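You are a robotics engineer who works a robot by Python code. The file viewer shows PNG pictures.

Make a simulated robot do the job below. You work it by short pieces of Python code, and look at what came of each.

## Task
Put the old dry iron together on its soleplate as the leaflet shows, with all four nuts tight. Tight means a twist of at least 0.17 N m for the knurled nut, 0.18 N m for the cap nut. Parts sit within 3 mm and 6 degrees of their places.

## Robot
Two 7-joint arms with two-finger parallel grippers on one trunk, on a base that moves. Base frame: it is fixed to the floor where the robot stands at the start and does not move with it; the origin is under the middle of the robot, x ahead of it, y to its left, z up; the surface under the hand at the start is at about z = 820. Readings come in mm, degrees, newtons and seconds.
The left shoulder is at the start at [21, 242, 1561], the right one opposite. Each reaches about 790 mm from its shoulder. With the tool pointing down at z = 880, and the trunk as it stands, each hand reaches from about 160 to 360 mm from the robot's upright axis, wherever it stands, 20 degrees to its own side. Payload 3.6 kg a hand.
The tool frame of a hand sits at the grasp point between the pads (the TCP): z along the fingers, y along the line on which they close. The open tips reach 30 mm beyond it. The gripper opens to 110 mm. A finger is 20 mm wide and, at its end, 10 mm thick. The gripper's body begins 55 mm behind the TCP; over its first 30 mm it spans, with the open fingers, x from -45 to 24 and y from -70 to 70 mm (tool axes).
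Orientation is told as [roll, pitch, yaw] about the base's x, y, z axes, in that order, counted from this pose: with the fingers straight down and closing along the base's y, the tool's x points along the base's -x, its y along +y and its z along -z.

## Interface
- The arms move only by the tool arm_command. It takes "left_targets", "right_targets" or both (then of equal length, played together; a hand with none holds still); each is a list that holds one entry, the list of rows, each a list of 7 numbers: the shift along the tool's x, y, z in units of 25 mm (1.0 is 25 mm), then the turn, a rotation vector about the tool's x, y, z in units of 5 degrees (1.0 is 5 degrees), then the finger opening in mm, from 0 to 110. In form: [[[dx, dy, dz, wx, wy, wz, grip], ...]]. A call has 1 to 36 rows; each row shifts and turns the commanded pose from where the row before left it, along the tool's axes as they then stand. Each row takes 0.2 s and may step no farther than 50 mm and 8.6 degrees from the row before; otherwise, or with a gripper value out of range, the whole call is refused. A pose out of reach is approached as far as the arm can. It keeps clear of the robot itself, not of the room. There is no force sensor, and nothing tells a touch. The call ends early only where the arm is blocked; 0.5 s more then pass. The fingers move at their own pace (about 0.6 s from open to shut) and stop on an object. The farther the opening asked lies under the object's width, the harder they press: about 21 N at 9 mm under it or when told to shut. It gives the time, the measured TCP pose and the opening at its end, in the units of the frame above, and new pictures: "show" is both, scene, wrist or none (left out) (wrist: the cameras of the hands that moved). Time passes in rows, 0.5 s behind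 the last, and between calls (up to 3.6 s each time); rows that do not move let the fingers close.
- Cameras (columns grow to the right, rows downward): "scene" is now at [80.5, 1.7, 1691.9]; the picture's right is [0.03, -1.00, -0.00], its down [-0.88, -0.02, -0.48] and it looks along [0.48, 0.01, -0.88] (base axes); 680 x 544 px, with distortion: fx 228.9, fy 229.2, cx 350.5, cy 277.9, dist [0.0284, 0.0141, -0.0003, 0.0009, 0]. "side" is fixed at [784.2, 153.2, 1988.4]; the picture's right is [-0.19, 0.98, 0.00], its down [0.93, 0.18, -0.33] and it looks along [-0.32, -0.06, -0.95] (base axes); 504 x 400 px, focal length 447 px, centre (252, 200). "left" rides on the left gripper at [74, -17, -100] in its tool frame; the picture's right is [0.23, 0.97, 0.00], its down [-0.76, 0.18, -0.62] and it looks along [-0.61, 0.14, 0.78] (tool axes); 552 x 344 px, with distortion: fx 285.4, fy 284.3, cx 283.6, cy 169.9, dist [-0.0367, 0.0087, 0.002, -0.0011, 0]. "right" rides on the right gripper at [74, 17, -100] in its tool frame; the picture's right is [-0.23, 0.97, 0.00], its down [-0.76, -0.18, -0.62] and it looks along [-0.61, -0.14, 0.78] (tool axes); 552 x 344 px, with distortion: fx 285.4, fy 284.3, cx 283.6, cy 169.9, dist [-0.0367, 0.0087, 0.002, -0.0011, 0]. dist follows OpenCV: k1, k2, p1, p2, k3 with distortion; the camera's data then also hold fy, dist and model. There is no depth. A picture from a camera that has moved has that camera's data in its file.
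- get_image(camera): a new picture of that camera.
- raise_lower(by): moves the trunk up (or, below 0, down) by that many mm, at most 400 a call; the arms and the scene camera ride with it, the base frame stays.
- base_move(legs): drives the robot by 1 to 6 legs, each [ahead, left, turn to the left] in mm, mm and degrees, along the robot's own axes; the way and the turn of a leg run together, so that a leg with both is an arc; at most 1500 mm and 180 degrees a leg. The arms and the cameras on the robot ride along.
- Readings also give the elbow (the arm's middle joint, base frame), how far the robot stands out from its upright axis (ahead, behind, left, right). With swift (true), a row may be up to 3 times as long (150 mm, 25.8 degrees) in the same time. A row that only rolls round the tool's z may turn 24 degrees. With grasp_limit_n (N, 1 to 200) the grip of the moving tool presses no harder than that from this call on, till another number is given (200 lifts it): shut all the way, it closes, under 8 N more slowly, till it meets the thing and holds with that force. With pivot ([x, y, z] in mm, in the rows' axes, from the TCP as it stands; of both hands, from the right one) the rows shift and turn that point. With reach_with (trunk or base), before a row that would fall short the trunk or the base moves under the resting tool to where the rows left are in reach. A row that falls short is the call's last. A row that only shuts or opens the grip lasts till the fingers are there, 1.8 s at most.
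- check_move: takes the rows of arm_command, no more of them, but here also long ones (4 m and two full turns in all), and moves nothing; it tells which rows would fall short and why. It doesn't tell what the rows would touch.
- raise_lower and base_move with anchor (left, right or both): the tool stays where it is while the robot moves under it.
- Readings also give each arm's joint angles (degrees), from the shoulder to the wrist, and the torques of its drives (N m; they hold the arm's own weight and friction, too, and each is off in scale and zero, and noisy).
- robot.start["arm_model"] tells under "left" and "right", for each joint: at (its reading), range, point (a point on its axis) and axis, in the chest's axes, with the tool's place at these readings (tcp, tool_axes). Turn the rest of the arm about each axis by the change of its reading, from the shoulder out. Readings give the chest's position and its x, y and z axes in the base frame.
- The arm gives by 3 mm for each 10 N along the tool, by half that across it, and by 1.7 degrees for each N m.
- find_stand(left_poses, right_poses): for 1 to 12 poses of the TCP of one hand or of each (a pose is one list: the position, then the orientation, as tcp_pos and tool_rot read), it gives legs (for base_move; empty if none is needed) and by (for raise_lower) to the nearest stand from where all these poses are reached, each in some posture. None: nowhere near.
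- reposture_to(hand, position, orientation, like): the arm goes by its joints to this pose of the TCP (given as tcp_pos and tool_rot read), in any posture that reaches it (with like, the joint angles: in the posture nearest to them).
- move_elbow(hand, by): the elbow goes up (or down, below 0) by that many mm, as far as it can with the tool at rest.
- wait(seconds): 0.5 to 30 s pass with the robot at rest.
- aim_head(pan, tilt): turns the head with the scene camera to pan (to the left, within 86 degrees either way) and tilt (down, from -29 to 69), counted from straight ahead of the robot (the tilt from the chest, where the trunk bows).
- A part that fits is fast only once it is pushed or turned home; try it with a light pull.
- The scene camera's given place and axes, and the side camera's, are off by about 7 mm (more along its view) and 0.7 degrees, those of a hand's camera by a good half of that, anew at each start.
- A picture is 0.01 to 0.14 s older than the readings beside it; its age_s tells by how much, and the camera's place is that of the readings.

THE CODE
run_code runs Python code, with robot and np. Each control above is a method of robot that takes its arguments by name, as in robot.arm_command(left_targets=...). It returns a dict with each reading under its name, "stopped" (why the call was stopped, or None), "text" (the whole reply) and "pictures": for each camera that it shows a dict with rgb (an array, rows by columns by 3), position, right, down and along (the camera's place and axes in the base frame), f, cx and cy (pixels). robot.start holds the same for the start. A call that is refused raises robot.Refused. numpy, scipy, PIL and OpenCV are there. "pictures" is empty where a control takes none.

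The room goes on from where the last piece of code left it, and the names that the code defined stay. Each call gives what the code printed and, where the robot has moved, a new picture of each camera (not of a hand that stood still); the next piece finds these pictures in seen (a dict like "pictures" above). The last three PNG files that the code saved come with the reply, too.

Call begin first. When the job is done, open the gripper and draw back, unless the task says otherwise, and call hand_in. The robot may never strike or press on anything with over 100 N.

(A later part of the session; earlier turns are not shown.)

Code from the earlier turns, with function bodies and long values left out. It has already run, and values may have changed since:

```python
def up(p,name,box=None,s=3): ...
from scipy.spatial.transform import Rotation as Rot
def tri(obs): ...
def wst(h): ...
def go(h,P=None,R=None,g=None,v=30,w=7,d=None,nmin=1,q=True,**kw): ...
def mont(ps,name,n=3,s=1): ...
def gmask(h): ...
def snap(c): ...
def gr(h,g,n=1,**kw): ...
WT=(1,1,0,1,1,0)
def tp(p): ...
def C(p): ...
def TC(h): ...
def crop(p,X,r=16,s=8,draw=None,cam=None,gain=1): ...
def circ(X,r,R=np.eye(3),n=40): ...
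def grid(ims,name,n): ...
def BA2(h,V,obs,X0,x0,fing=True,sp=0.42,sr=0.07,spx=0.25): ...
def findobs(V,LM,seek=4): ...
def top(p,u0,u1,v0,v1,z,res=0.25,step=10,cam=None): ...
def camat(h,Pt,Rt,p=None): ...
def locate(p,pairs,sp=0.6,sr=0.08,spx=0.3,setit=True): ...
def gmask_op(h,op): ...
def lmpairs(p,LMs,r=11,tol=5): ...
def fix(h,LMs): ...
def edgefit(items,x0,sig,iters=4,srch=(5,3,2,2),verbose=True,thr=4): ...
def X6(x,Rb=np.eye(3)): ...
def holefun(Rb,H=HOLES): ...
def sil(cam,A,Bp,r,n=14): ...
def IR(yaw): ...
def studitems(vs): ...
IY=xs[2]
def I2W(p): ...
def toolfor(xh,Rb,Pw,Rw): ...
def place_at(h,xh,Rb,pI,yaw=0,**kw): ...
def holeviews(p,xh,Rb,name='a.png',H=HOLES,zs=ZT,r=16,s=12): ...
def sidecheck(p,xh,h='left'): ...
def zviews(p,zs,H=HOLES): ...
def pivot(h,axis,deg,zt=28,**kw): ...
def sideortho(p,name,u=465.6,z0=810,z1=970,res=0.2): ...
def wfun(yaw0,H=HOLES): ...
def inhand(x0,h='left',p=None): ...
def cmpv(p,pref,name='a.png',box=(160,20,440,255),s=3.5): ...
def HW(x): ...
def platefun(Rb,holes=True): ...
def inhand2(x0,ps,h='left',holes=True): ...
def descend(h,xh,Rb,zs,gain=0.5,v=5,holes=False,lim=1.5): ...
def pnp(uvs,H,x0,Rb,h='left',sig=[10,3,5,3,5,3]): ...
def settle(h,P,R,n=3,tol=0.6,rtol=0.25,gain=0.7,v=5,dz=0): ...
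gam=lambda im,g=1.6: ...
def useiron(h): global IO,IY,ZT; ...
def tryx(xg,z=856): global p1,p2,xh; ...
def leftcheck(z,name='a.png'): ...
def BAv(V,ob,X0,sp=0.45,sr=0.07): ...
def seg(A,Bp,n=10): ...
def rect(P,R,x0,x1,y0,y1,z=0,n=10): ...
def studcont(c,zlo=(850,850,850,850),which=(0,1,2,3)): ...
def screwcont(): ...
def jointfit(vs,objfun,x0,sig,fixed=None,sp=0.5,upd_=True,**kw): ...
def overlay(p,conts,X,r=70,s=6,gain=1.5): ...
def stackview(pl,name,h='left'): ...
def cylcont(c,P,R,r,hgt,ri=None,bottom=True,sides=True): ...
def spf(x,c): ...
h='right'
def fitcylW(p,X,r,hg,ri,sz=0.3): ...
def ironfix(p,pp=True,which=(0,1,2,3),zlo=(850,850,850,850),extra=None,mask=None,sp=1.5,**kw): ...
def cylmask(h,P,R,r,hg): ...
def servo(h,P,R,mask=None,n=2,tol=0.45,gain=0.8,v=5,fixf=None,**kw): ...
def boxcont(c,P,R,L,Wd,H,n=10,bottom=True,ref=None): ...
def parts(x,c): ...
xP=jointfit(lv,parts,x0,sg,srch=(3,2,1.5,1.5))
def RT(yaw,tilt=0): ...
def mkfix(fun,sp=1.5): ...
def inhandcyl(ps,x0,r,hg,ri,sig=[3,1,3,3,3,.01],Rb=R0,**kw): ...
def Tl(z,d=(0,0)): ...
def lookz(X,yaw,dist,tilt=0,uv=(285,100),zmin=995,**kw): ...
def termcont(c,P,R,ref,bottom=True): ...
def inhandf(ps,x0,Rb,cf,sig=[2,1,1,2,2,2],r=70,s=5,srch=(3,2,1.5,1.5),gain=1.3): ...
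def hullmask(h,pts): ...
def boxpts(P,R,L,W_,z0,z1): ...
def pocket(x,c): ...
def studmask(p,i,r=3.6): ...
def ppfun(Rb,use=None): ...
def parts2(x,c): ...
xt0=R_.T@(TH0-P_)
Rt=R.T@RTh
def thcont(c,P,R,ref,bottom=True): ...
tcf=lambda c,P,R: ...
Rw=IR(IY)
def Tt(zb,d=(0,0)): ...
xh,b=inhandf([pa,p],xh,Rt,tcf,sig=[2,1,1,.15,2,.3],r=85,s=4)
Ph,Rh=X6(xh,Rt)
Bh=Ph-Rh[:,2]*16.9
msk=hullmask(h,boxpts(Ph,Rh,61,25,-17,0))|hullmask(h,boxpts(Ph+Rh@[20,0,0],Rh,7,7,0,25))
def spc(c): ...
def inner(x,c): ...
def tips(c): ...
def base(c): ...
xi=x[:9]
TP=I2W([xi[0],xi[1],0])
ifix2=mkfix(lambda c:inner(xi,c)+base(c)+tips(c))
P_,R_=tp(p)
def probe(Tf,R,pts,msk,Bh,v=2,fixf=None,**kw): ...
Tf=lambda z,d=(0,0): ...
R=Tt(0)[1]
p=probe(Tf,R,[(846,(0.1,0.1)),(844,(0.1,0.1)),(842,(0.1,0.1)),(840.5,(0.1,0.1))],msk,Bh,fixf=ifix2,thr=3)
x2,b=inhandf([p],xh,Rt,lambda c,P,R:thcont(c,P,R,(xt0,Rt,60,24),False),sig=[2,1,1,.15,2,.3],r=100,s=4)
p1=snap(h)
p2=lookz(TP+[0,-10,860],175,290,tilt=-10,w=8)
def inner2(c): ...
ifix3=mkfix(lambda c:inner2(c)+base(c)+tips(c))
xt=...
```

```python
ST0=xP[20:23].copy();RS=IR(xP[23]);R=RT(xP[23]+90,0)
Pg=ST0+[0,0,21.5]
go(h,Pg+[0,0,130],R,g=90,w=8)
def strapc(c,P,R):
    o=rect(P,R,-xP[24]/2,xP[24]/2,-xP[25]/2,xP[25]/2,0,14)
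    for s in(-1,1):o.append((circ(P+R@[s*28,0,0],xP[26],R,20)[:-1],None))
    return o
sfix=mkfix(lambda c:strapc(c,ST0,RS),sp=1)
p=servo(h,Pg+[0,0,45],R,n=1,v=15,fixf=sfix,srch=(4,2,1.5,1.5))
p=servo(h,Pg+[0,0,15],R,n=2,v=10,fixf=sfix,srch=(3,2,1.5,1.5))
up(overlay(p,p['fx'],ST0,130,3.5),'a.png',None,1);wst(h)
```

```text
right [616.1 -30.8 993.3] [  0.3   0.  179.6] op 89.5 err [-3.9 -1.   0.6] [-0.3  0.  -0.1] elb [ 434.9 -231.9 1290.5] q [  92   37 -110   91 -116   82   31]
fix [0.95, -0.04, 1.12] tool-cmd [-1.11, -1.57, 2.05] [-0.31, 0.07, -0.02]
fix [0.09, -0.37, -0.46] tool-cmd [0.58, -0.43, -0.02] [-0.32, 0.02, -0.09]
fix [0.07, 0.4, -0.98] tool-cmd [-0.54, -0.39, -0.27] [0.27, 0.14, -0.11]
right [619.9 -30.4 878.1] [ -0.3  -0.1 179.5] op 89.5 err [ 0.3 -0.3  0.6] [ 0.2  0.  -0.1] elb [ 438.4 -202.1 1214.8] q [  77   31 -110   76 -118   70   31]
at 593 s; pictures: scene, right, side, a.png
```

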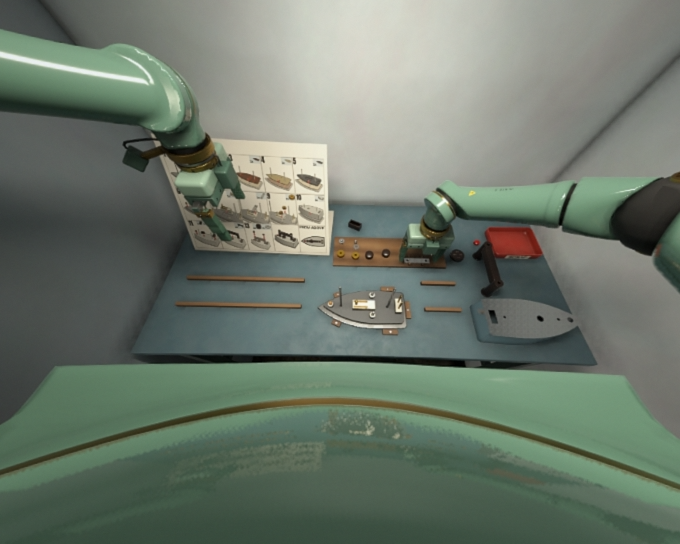

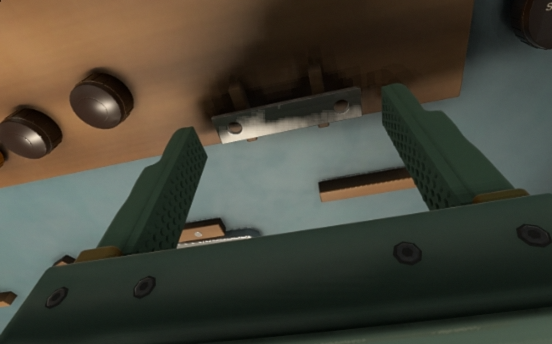

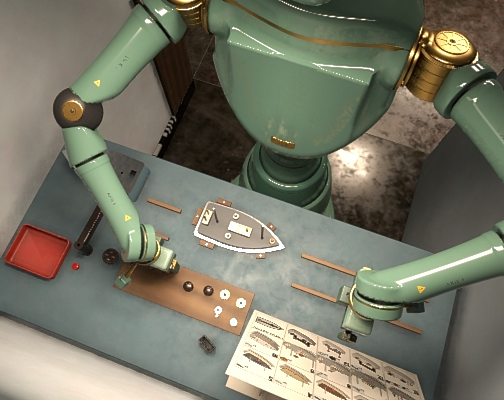

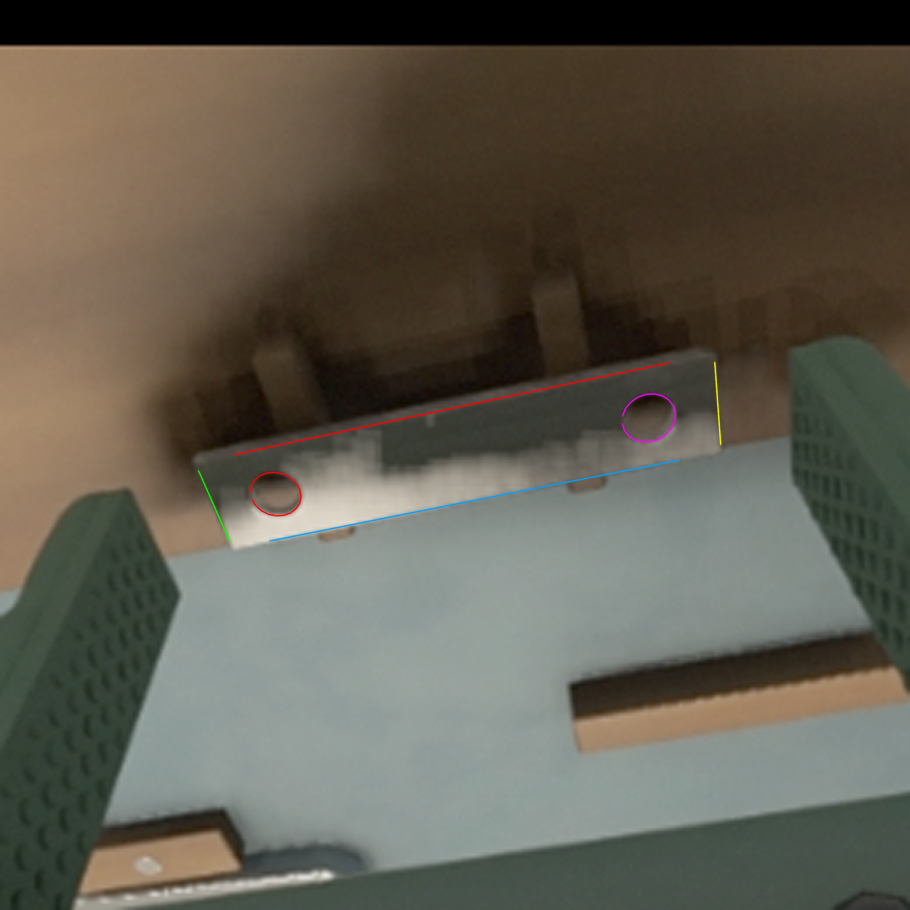

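```python
p=servo(h,Pg,R,n=2,v=6,fixf=sfix,srch=(3,2,1.5,1.5))
P_,R_=tp(p);xt0=R_.T@(ST0-P_);Rt=R.T@RS;print('in tool',xt0)
gr(h,0,grasp_limit_n=200);p1=snap(h)
go(h,d=[0,0,12],v=4);go(h,d=[0,0,45],v=12);p2=snap(h)
xh,a=inhandf([p1],np.r_[xt0,0,0,0],Rt,strapc,r=100,s=4)
xh,b=inhandf([p2],xh,Rt,strapc,r=100,s=4)
grid([a,b],'a.png',2)
```

```text
fix [-0.26, -0.06, -0.25] tool-cmd [-1.06, 0.44, -0.42] [0.32, -0.29, 0.0]
fix [0.42, 0.24, -0.58] tool-cmd [0.59, 0.25, 0.63] [-0.19, -0.24, -0.04]
in tool [-0.7  0.2 22.1]
opening 75.3
right [620.5 -29.7 874.4] [  0.2   0.3 179.6] op 75.3 err [ 0.  -0.1 -0.8] [-0.1 -0.2 -0. ] elb [ 440.6 -199.8 1213.6] q [  76   31 -110   76 -118   70   32]
right [621.3 -28.3 919.7] [  0.2   0.  179.6] op 75.3 err [ 0.8  1.3 -0.5] [-0.1  0.1 -0. ] elb [ 439.4 -211.2 1246.2] q [  83   33 -111   82 -117   74   32]
edgefit [-0.15, 0.11, 21.01, -0.63, 0.49, -0.04] n 65 med 0.23 sd [0.26, 0.13, 0.43, 1.22, 0.85, 0.77]
edgefit [-0.51, 0.04, 21.76, -1.2, -0.49, -0.53] n 66 med 0.16 sd [0.28, 0.12, 0.46, 1.17, 0.78, 0.7]
at 598 s; pictures: scene, right, side, a.png
```

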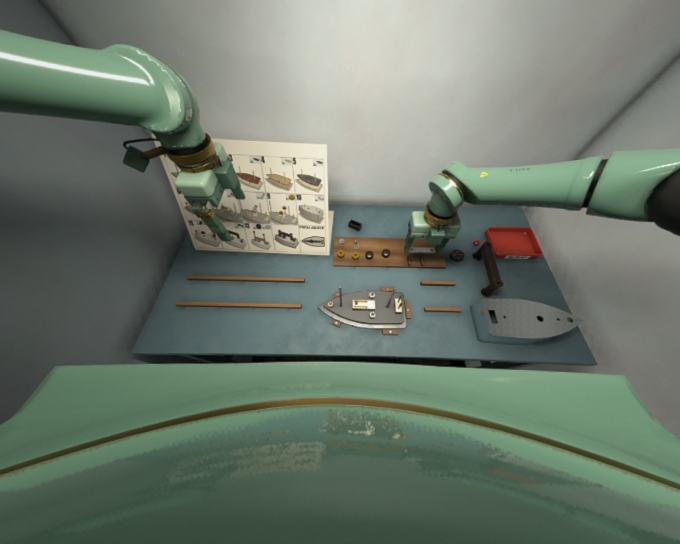

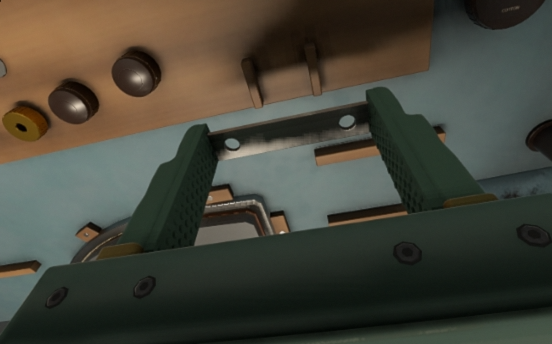

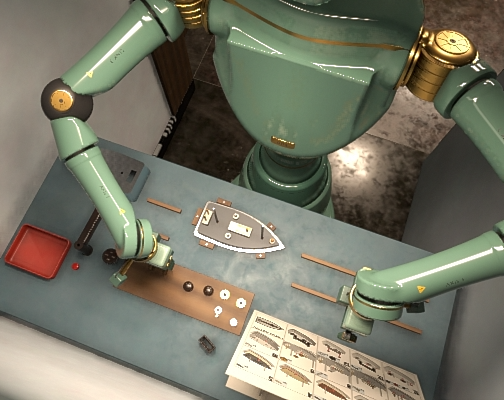

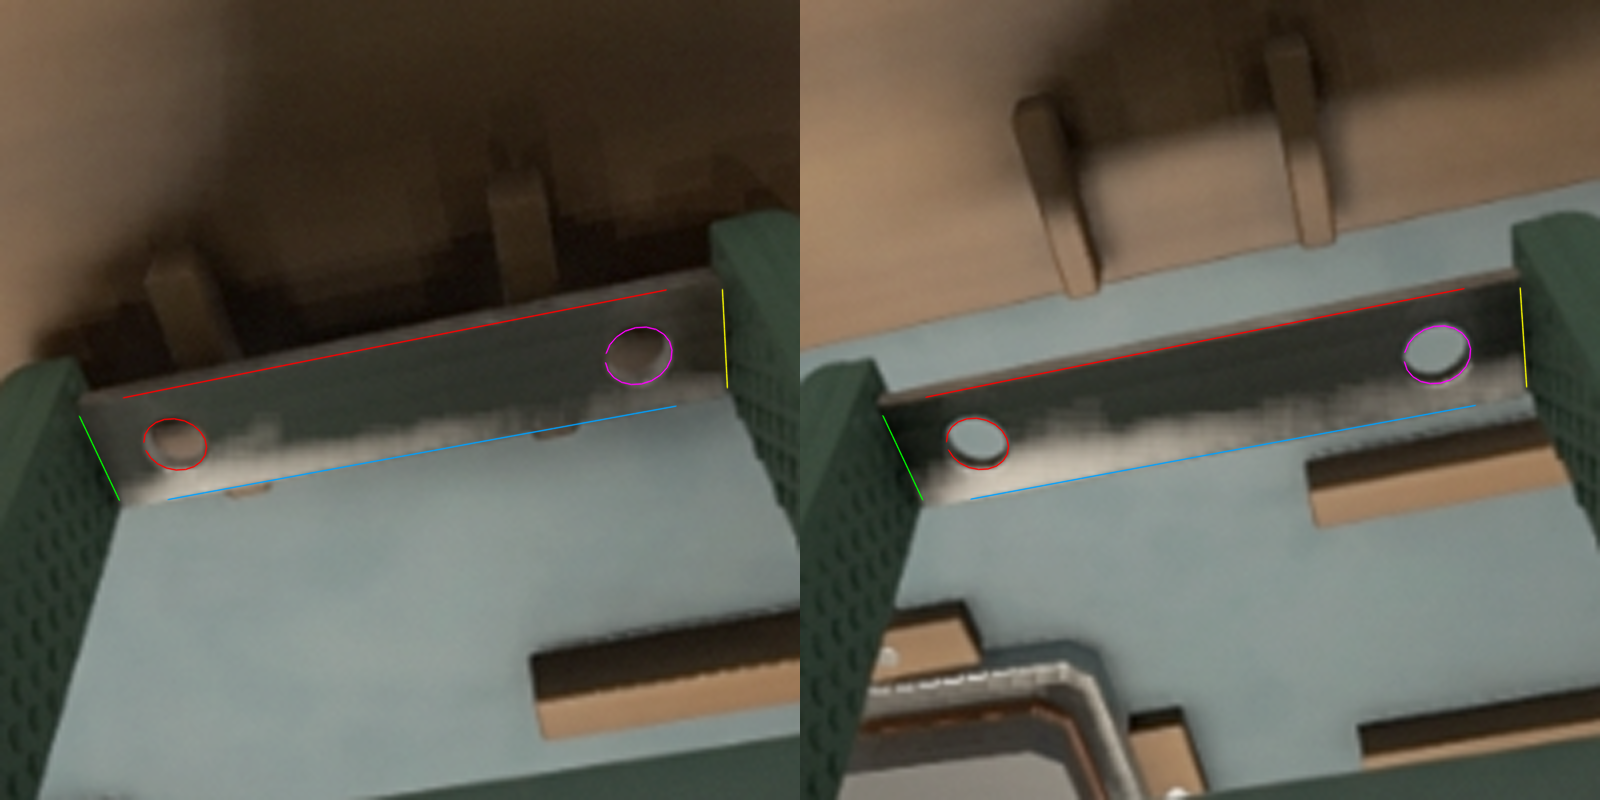

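```python
TP=I2W([-83.7,0,0]);Rw=IR(IY-90)
sgs=[1,.5,.5,.5,.7,.3]
xh,b=inhandf([p1,p2],np.r_[-0.4,0.1,21.6,0,0,0],Rt,strapc,sig=sgs,r=100,s=4)
def Tt(zt,d=(0,0)):return toolfor(xh,Rt,TP+[d[0],d[1],zt],Rw)
go(h,[620,-29,1015],v=18,q=False)
P,R=Tt(990);go(h,P,R,v=18,w=6)
P,R=Tt(910);go(h,P,R,v=12)
p=snap(h);xh,b=inhandf([p],xh,Rt,strapc,sig=sgs,r=100,s=4)
Ph,Rh=X6(xh,Rt);Bh=Ph;msk=hullmask(h,boxpts(Ph,Rh,77,17,-3,0))
xth=xt.copy()
def thW(c):return thcont(c,*X6(xth,IR(IY)),(I2W([-60.7,0,859]),IR(IY),60,24),bottom=False)
ifix4=mkfix(lambda c:inner2(c)+base(c)+tips(c)+thW(c))
p=servo(h,*Tt(900),msk,n=2,tol=.4,v=8,fixf=ifix4,thr=3)
a=overlay(p,p['fx'],TP+[0,0,870],100,4,gain=1.8)
p=servo(h,*Tt(881),msk,n=2,tol=.4,v=6,fixf=ifix4,thr=3)
grid([a,overlay(p,p['fx'],TP+[0,0,870],100,4,gain=1.8)],'a.png',2)
```

```text
edgefit [-0.4, 0.1, 21.53, -0.29, -0.11, 0.08] n 130 med 0.23 sd [0.14, 0.07, 0.24, 0.41, 0.46, 0.24]
right [ 465.9  112.8 1010.2] [-0.5  0.1 89.6] op 75.3 err [ 0.2  1.2 -1.3] [ 0.  -0.2 -0.1] elb [ 456.8 -171.1 1241.2] q [  80   26  -97  118 -139  102  153]
right [465.2 111.  930.5] [-0.3  0.1 89.7] op 75.3 err [-0.5 -0.7 -1. ] [ 0. -0.  0.] elb [ 440.1 -171.8 1190.4] q [  71   25 -102  111 -146   94  153]
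edgefit [-0.32, 0.15, 21.58, -0.39, -0.49, -0.27] n 64 med 0.17 sd [0.18, 0.1, 0.3, 0.49, 0.59, 0.31]
fix [0.14, -0.14, -1.18] tool-cmd [0.76, -0.33, -1.51] [0.44, 0.04, -0.03]
fix [1.27, -0.26, -1.15] tool-cmd [-0.25, 0.01, -0.67] [-0.07, 0.07, -0.05]
fix [0.43, -0.58, -0.02] tool-cmd [-0.02, -0.45, -0.37] [-0.05, 0.06, -0.01]
fix [0.49, -0.58, 0.0] tool-cmd [0.03, -0.34, -0.29] [-0.05, 0.05, -0.01]
at 608 s; pictures: scene, right, side, a.png
```

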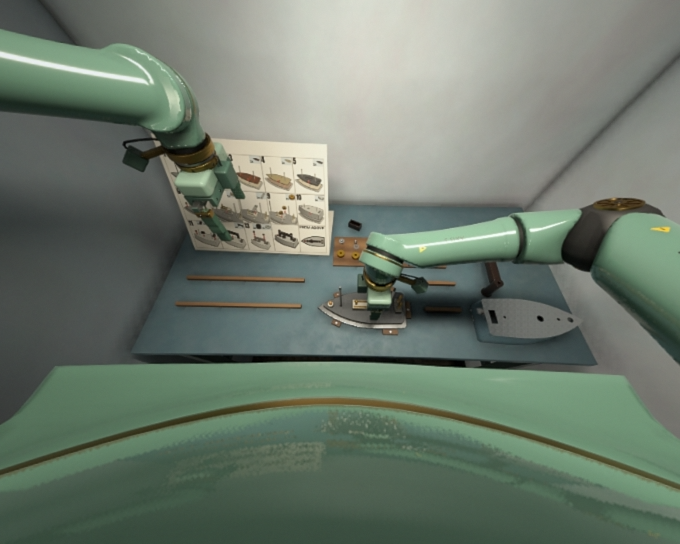

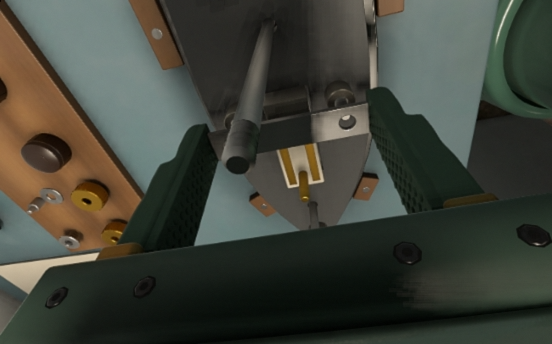

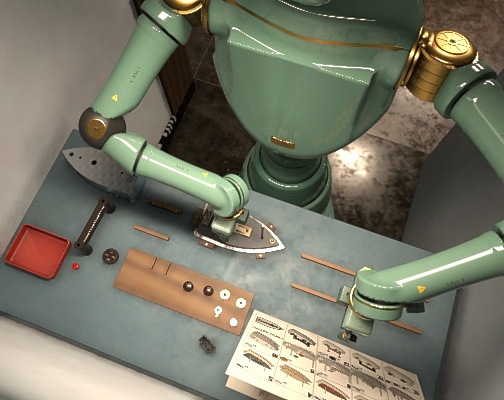

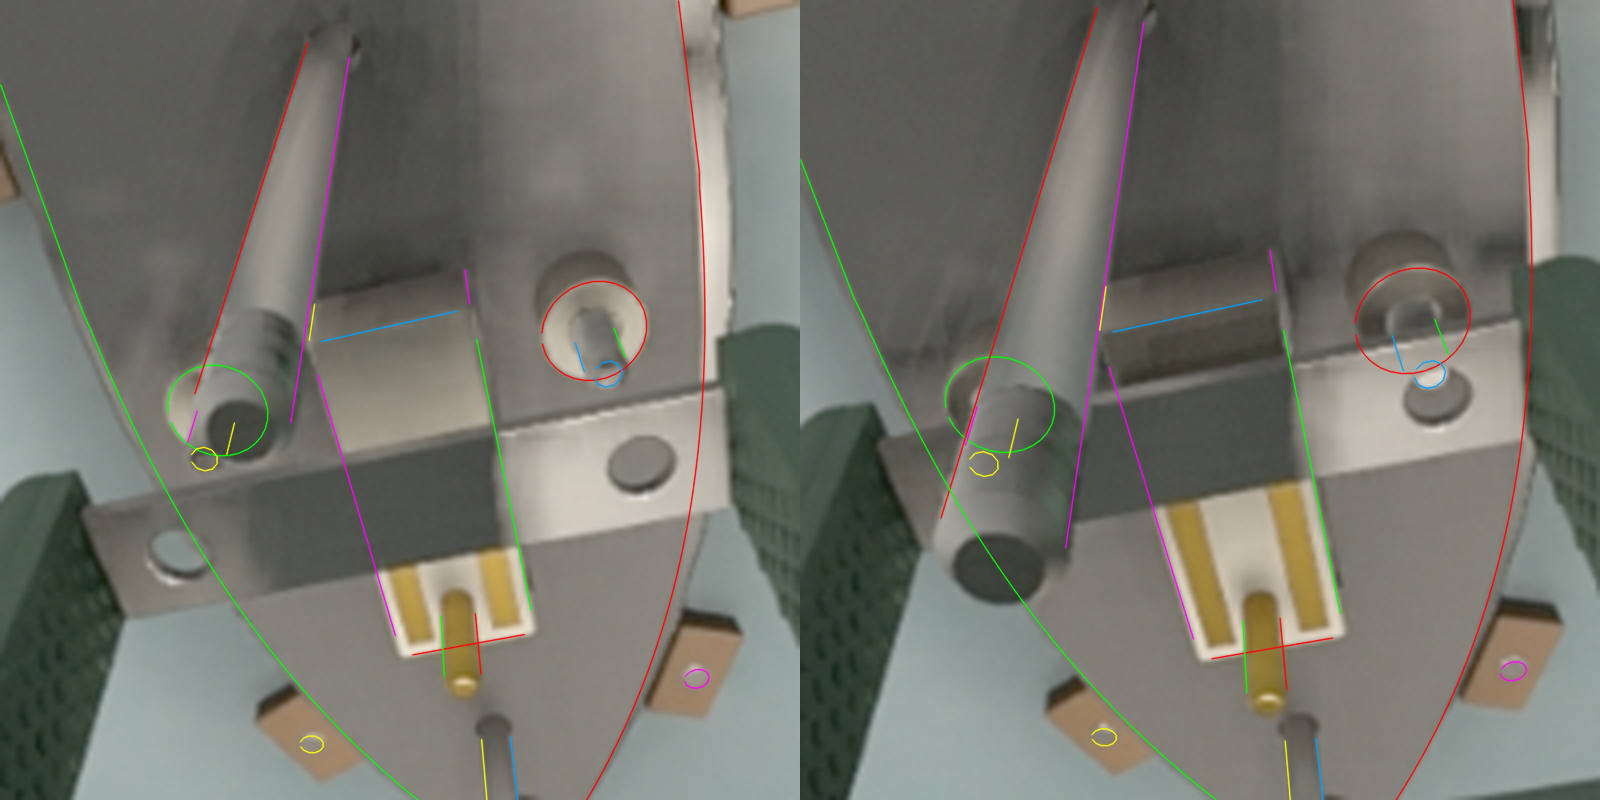

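```python
Tf=lambda z,d=(0,0):Tt(z,d)[0];R=Tt(0)[1]
p=probe(Tf,R,[(876,(0,0.2)),(872,(0,0.2))],msk,Bh,fixf=ifix4,thr=3)
a=crop(p,xh[:3],100,4,[a for a,_ in strapc(0,Ph,Rh)],cam=TC(h),gain=1.6)
up(a,'a.png',None,1)
```

```text
cmd 876 (0, 0.2) -> [  0.2   0.3 876.1] raw [  0.1  -0.2 875.5] rot [-0.1  0.1  0. ]
cmd 872 (0, 0.2) -> [ -0.3   0.3 872.1] raw [ -0.5  -0.8 873.5] rot [-0.1  0.1  0. ]
at 609 s; pictures: scene, right, side, a.png
```

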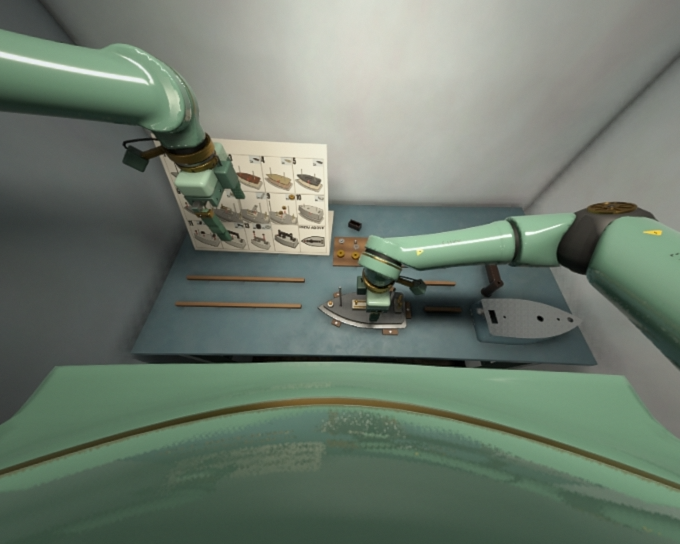

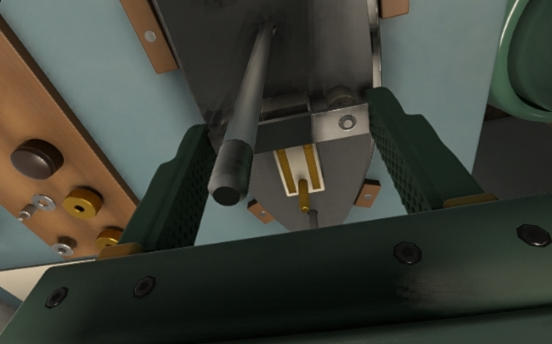

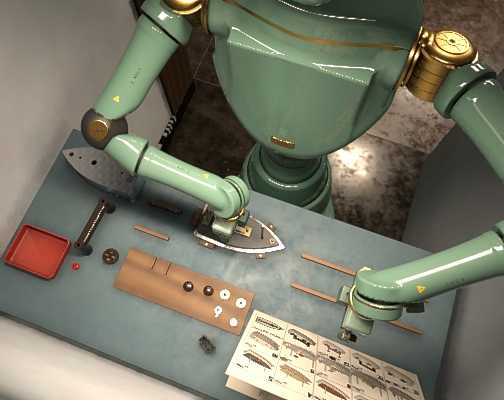

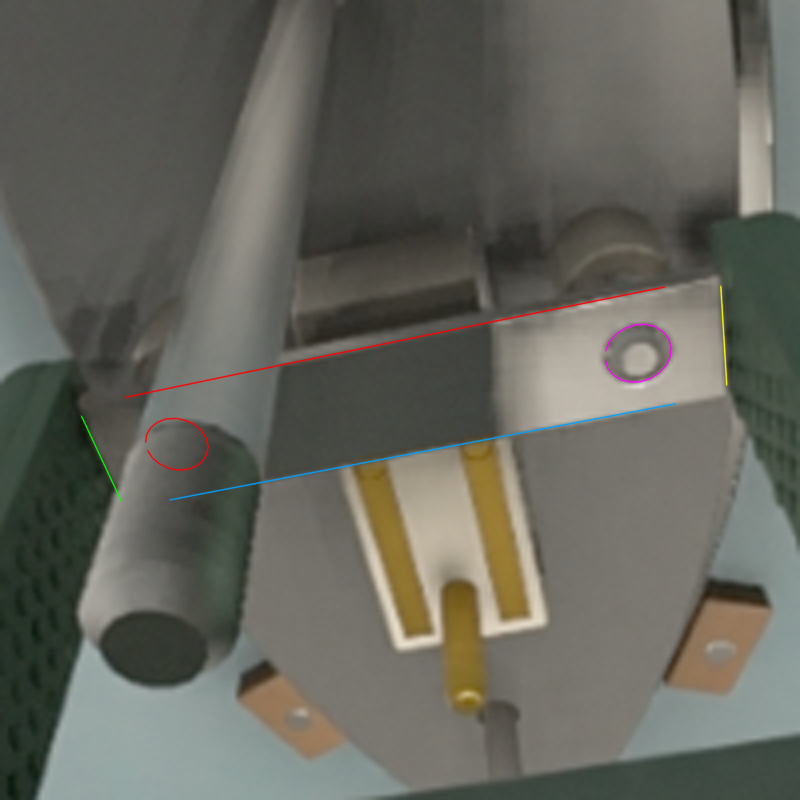

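```python
p=probe(Tf,R,[(866,(0,0.2)),(862,(0,0.2)),(860.8,(0,0.2))],msk,Bh,fixf=ifix4,thr=3,v=3)
gr(h,90)
go(h,d=[0,0,25],v=6,q=False);go(h,d=[0,0,20],v=12);p1=snap(h)
go(h,d=[0,0,95],v=20)
gr(h,50)
p2=lookz(TP+[0,0,860],175,290,tilt=-10,w=8)
ifix5=mkfix(lambda c:base(c)+tips(c)+thW(c)[1:4])
ifix5(p1,thr=3);ifix5(p2,thr=3)
xs=jointfit([p1,p2],lambda x,c:strapc(c,*X6(x,Rw))[:4],np.r_[TP[:2],861.3,0,0,0],[2,2,3,3,3,3],upd_=False,sp=.2,srch=(3,2,1.5,1.5));print(TP)
grid([overlay(p,strapc(C(p),*X6(xs,Rw)),TP+[0,0,860],r,s,gain=1.6) for p,r,s in ((p1,100,4),(p2,50,8))],'a.png',2)
```

```text
cmd 866 (0, 0.2) -> [  0.2   0.2 866.4] raw [ -0.4  -0.4 867.3] rot [0. 0. 0.]
cmd 862 (0, 0.2) -> [  0.3   0.2 862.7] raw [  0.4   0.7 862.9] rot [-0.   0.  -0.1]
cmd 860.8 (0, 0.2) -> [  0.5   0.3 862.4] raw [  0.5   0.7 862.5] rot [-0.1  0.   0. ]
opening 89.4
right [465.7 110.  929.7] [-0.3  0.7 89.3] op 89.4 err [-0.  -2.   2.3] [-0.2  0.1 -0. ] elb [ 443.9 -165.8 1189.5] q [  72   24 -102  110 -145   94  154]
right [ 465.8  112.2 1024.7] [-0.4  0.6 89.3] op 89.4 err [0.1 0.1 2.3] [-0.1 -0.  -0. ] elb [ 461.9 -173.6 1247.8] q [  83   26  -97  119 -137  103  153]
opening 50.4
fix [0.86, 0.75, -2.13] tool-cmd [0.47, -0.1, 0.1] [-0.14, 0.04, 0.03]
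fix [-0.45, -0.18, -0.24] tool-cmd [-1.04, 0.47, 0.42] [-0.15, 0.06, -0.06]
jointfit [465.78, 112.44, 861.77, -0.27, 0.62, -0.03] views [-0.5, 0.1, 0.1, 0.1, -0.1, -0.1]
[465.7 112.    0. ]
at 619 s; pictures: scene, right, side, a.png
```

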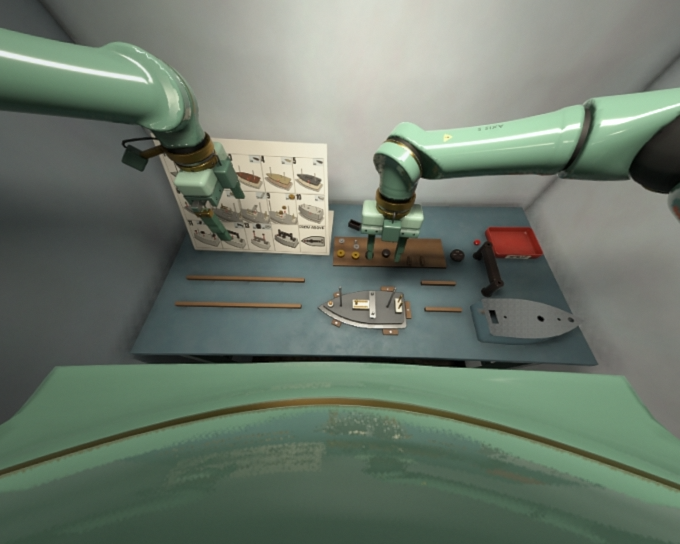

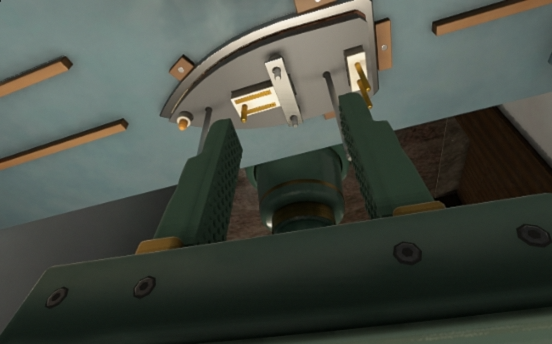

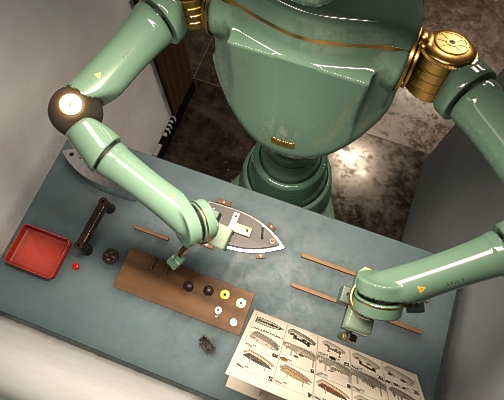

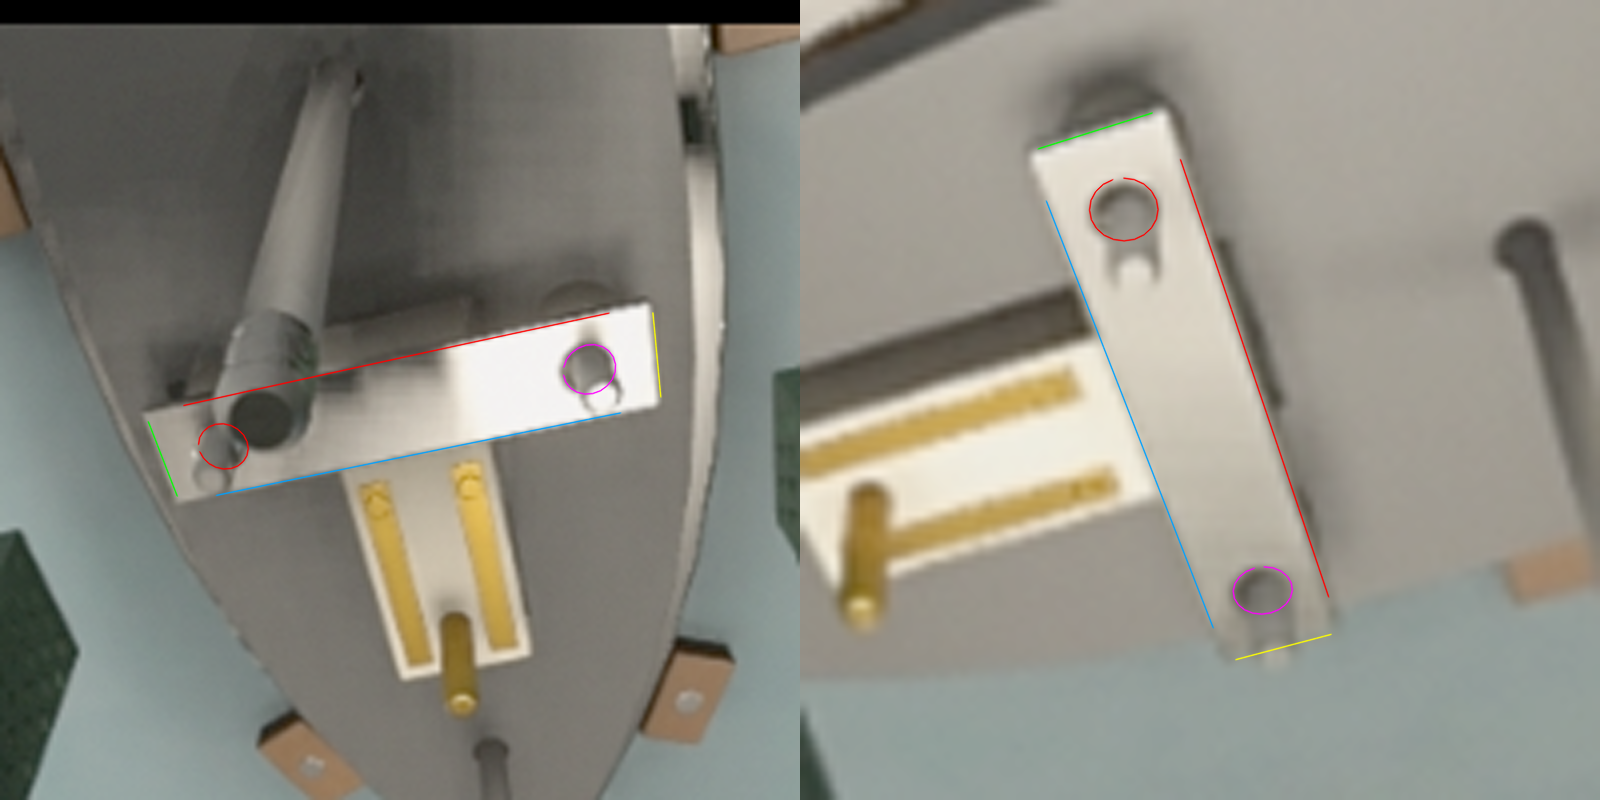

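```python
gr(h,70)
nv=[]
go(h,[620,160,1000],[0,0,-180],q=False)
nv.append(lookz([650,150,838],180,200,uv=(285,110),zmin=905))
go(h,d=[0,0,30],q=False)
go(h,[645,150,960],[0,0,-255],q=False,w=8)
nv.append(lookz([655,160,838],105,195,uv=(285,110),zmin=905))
go(h,d=[0,0,30],q=False)
go(h,[640,140,960],[0,0,-170],q=False,w=8)
go(h,[640,140,960],[0,0,-90],q=False,w=8)
nv.append(lookz([650,125,838],-90,215,uv=(285,110),zmin=905))
wst(h)
mont(nv,'a.png',2,1.8)
```

```text
opening 69.3
right [653.2 145.8 929.8] [ -0.2  -0.4 -89.9] op 69.3 err [-0.8  1.  -0.5] [-0.4  0.2  0.1] elb [ 478.1  -53.8 1243.6] q [  84    2 -115   56 -105   76  -57]
at 634 s; pictures: scene, right, side, a.png
```

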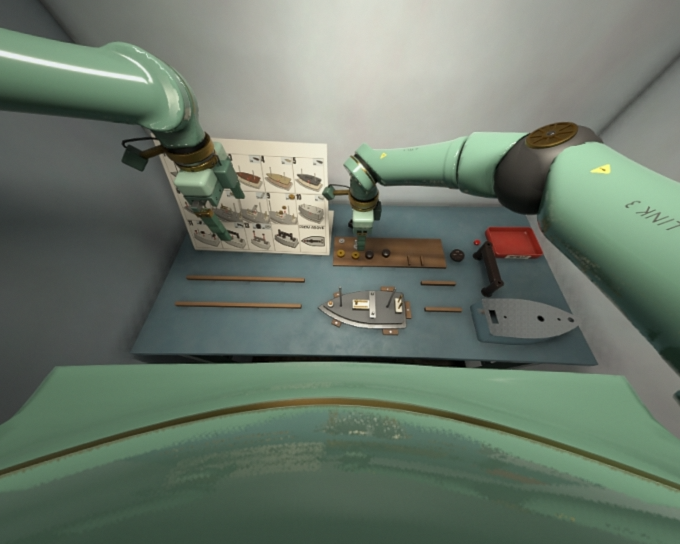

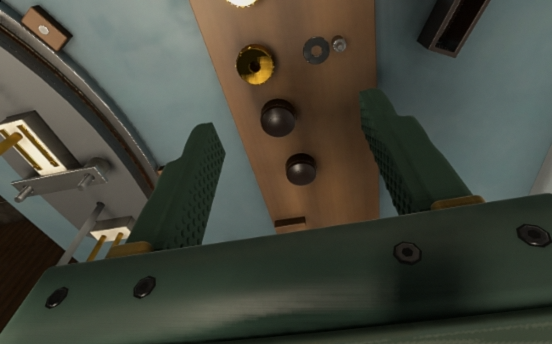

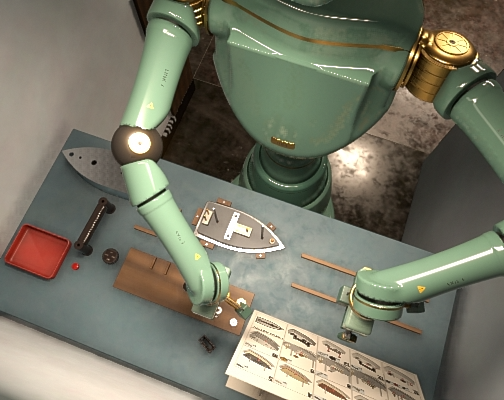

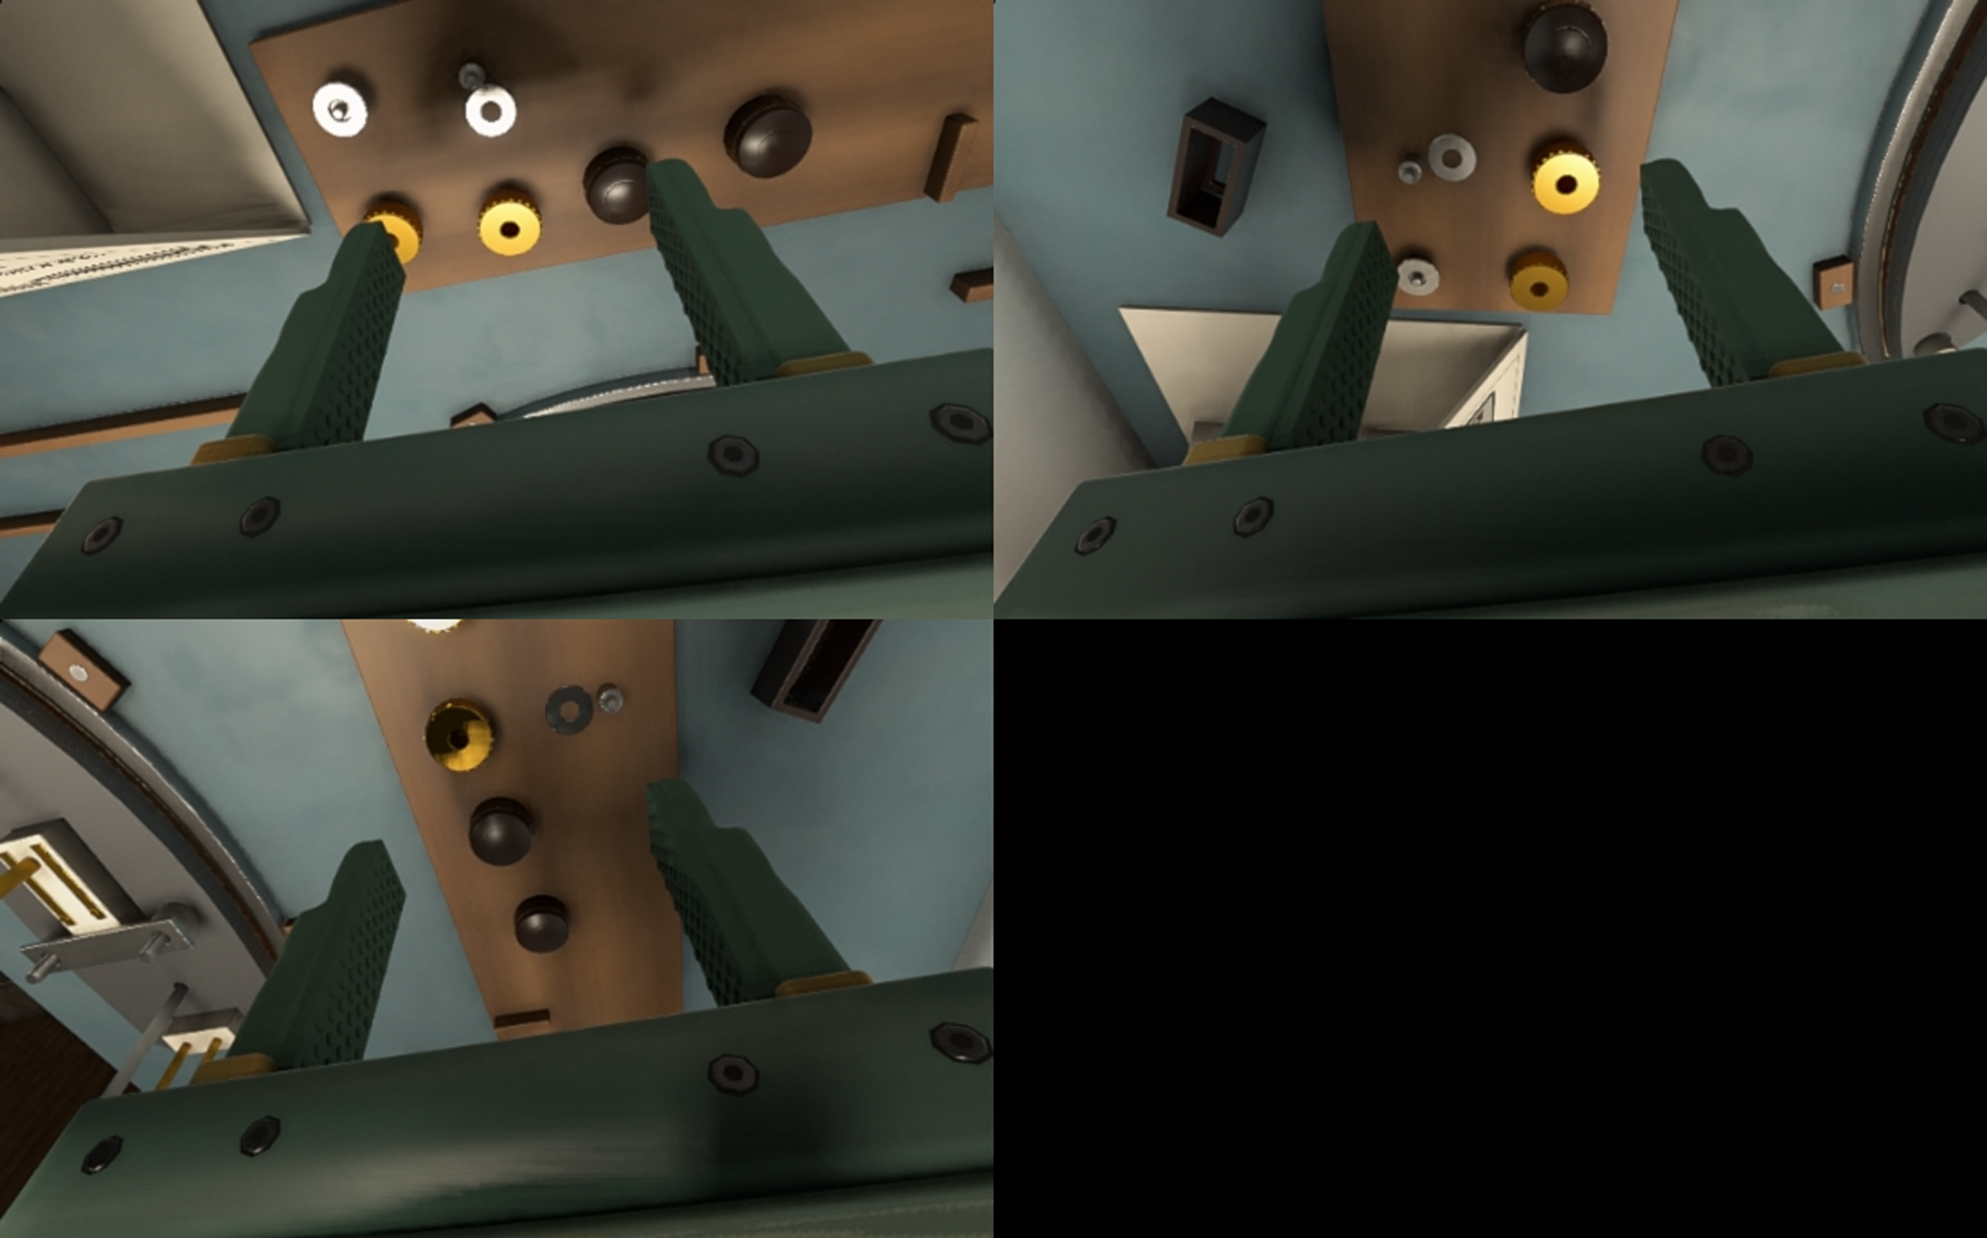

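```python
def nutsc(x,c):
    o=cylcont(c,np.r_[x[0:2],x[4]],np.eye(3),x[5],x[4]-829.6,x[6])+cylcont(c,np.r_[x[2:4],x[4]],np.eye(3),x[5],x[4]-829.6,x[6])
    o+=[(circ(np.r_[x[7:10]],x[13],n=24)[:-1],None),(circ(np.r_[x[7:10]],x[14],n=14)[:-1],None),(circ(np.r_[x[10:13]],x[13],n=24)[:-1],None)]
    return o
xw2=tri([(C(nv[0]),np.array([340,110])/1.8),(C(nv[1]),np.array([1417-994,276])/1.8)]);print(xw2)
xn0=np.r_[634.9,157.7,640.9,203.7,842,12,3.5,675.9,154.8,831,xw2[0],9,3.7]
xN=jointfit(nv,nutsc,xn0,np.r_[2,2,2,2,2,1,.5,2,2,1,2,2,2,1,.5],srch=(4,2,1.5,1.5))
grid([overlay(p,nutsc(xN,C(p)),np.r_[xN[:2],838],30,8,gain=1.2) for p in nv]+[crop(p,np.r_[xN[:2],838],30,8,gain=1.2) for p in nv]+[overlay(p,nutsc(xN,C(p)),np.r_[680,180,835],60,4,gain=1.2) for p in nv],'a.png',3)
```

```text
(array([690.6, 202.2, 837.7]), [0.9, 0.8])
jointfit [635.94, 156.5, 641.87, 201.52, 846.68, 11.12, 3.54, 675.6, 153.7, 834.53, 689.86, 200.09, 843.21, 8.6, 3.53] views [-2.5, 0.1, 0.2, 0.5, 0.7, 0.1, -0.3, -2.6, 0.0]
at 634 s; pictures: a.png
```

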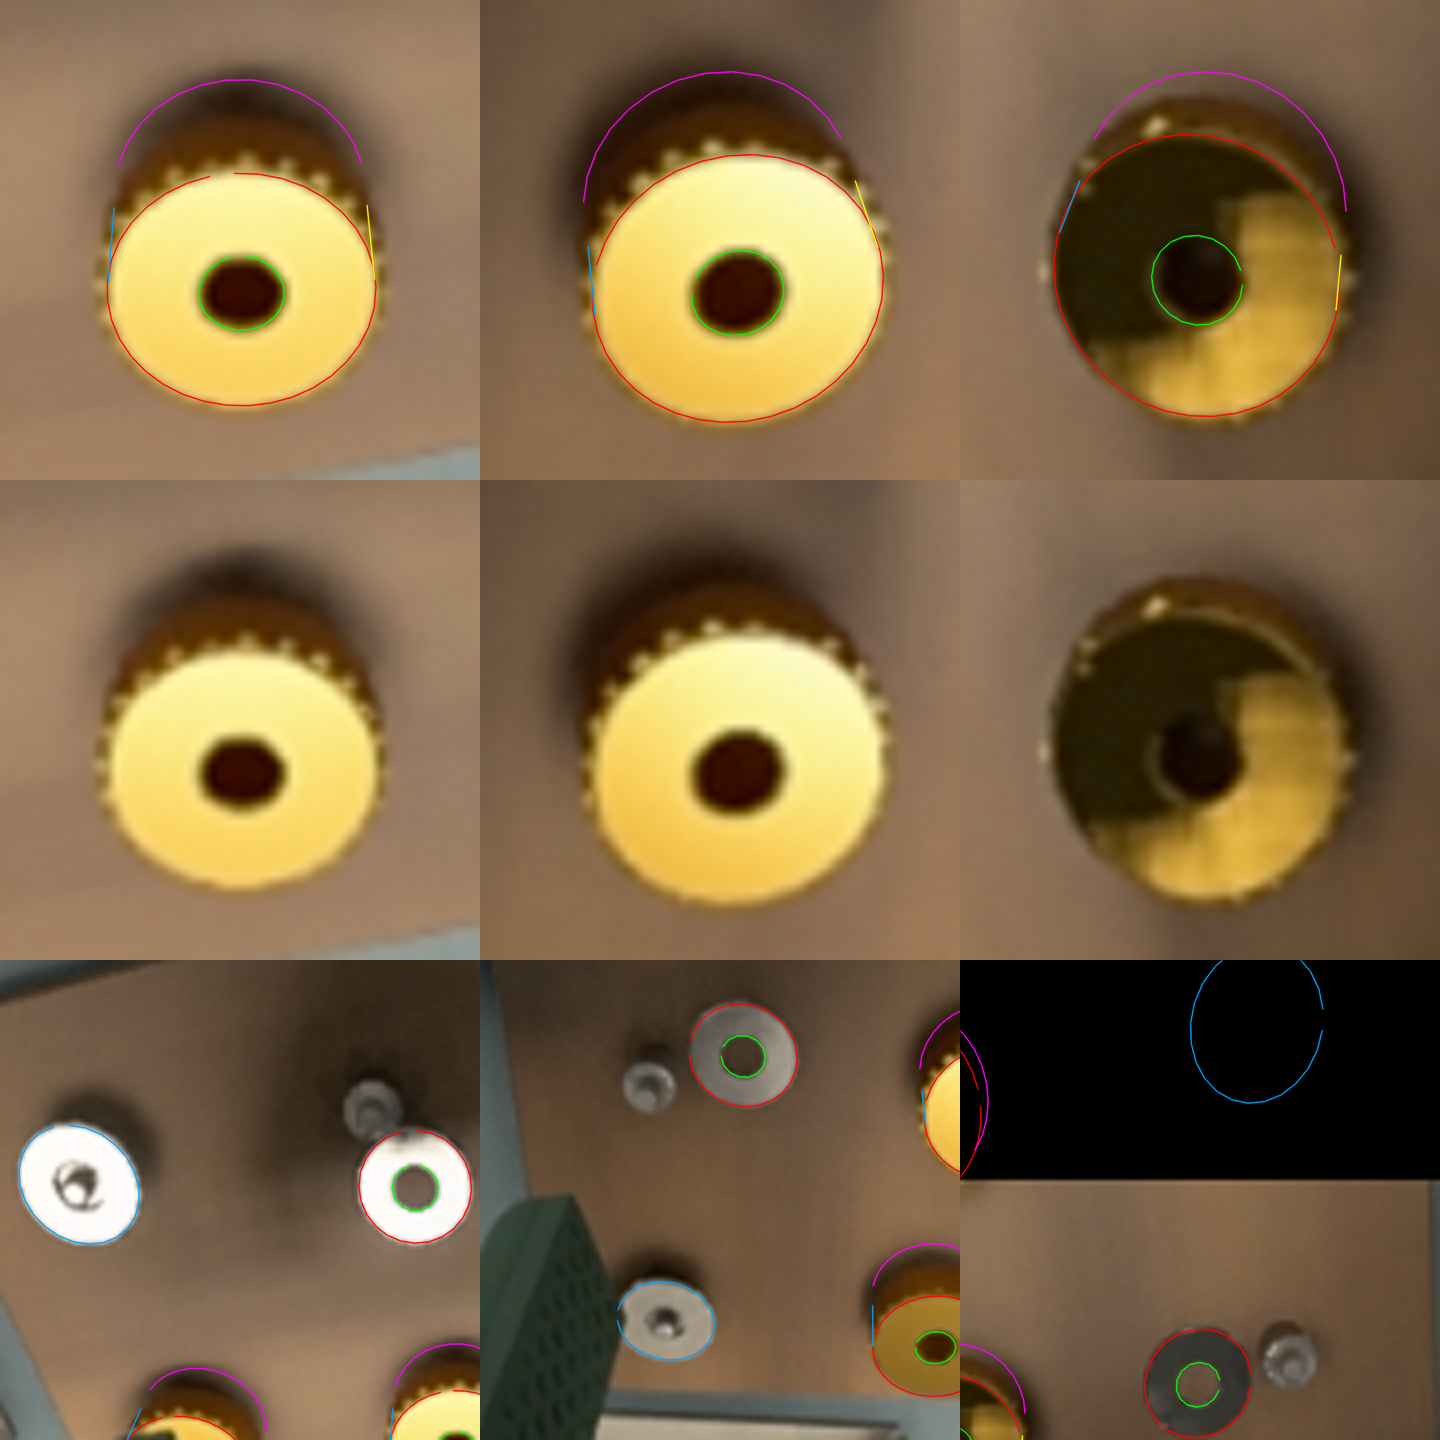

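```python
for p in nv:p.pop(('tp',WT))
def nutsc(x,c):
    o=[]
    for k in(0,2):o+=cylcont(c,np.r_[x[k:k+2],x[4]],np.eye(3),x[5],12,x[6],bottom=False,sides=False)
    o+=[(circ(np.r_[x[7:10]],x[13],n=24)[:-1],None),(circ(np.r_[x[7:10]],x[14],n=14)[:-1],None),(circ(np.r_[x[10:13]],x[13],n=24)[:-1],None)]
    return o
xN=edgefit([(p['rgb'],C(p),gmask_op(h,p['op']),lambda x:nutsc(x,0)) for p in nv],np.r_[635,157.5,641,203,842,11.5,3.6,675.6,154.5,830.6,xw2[0],9,3.6],np.r_[2,2,2,2,2,1,.5,2,2,1,2,2,2,1,.5],srch=(4,3,2,1.5))
grid([overlay(p,cylcont(C(p),np.r_[xN[:2],xN[4]],np.eye(3),xN[5],xN[4]-829.6,xN[6]),np.r_[xN[:2],838],30,8,gain=1.8) for p in nv],'a.png',3)
```

```text
edgefit [635.35, 157.47, 640.91, 204.04, 841.88, 11.52, 3.59, 675.97, 154.68, 829.47, 691.15, 201.79, 838.48, 8.84, 3.61] n 394 med 0.41 sd [0.07, 0.07, 0.09, 0.11, 0.14, 0.05, 0.07, 0.07, 0.08, 0.21, 0.17, 0.29, 0.66, 0.05, 0.09]
at 634 s; pictures: a.png
```

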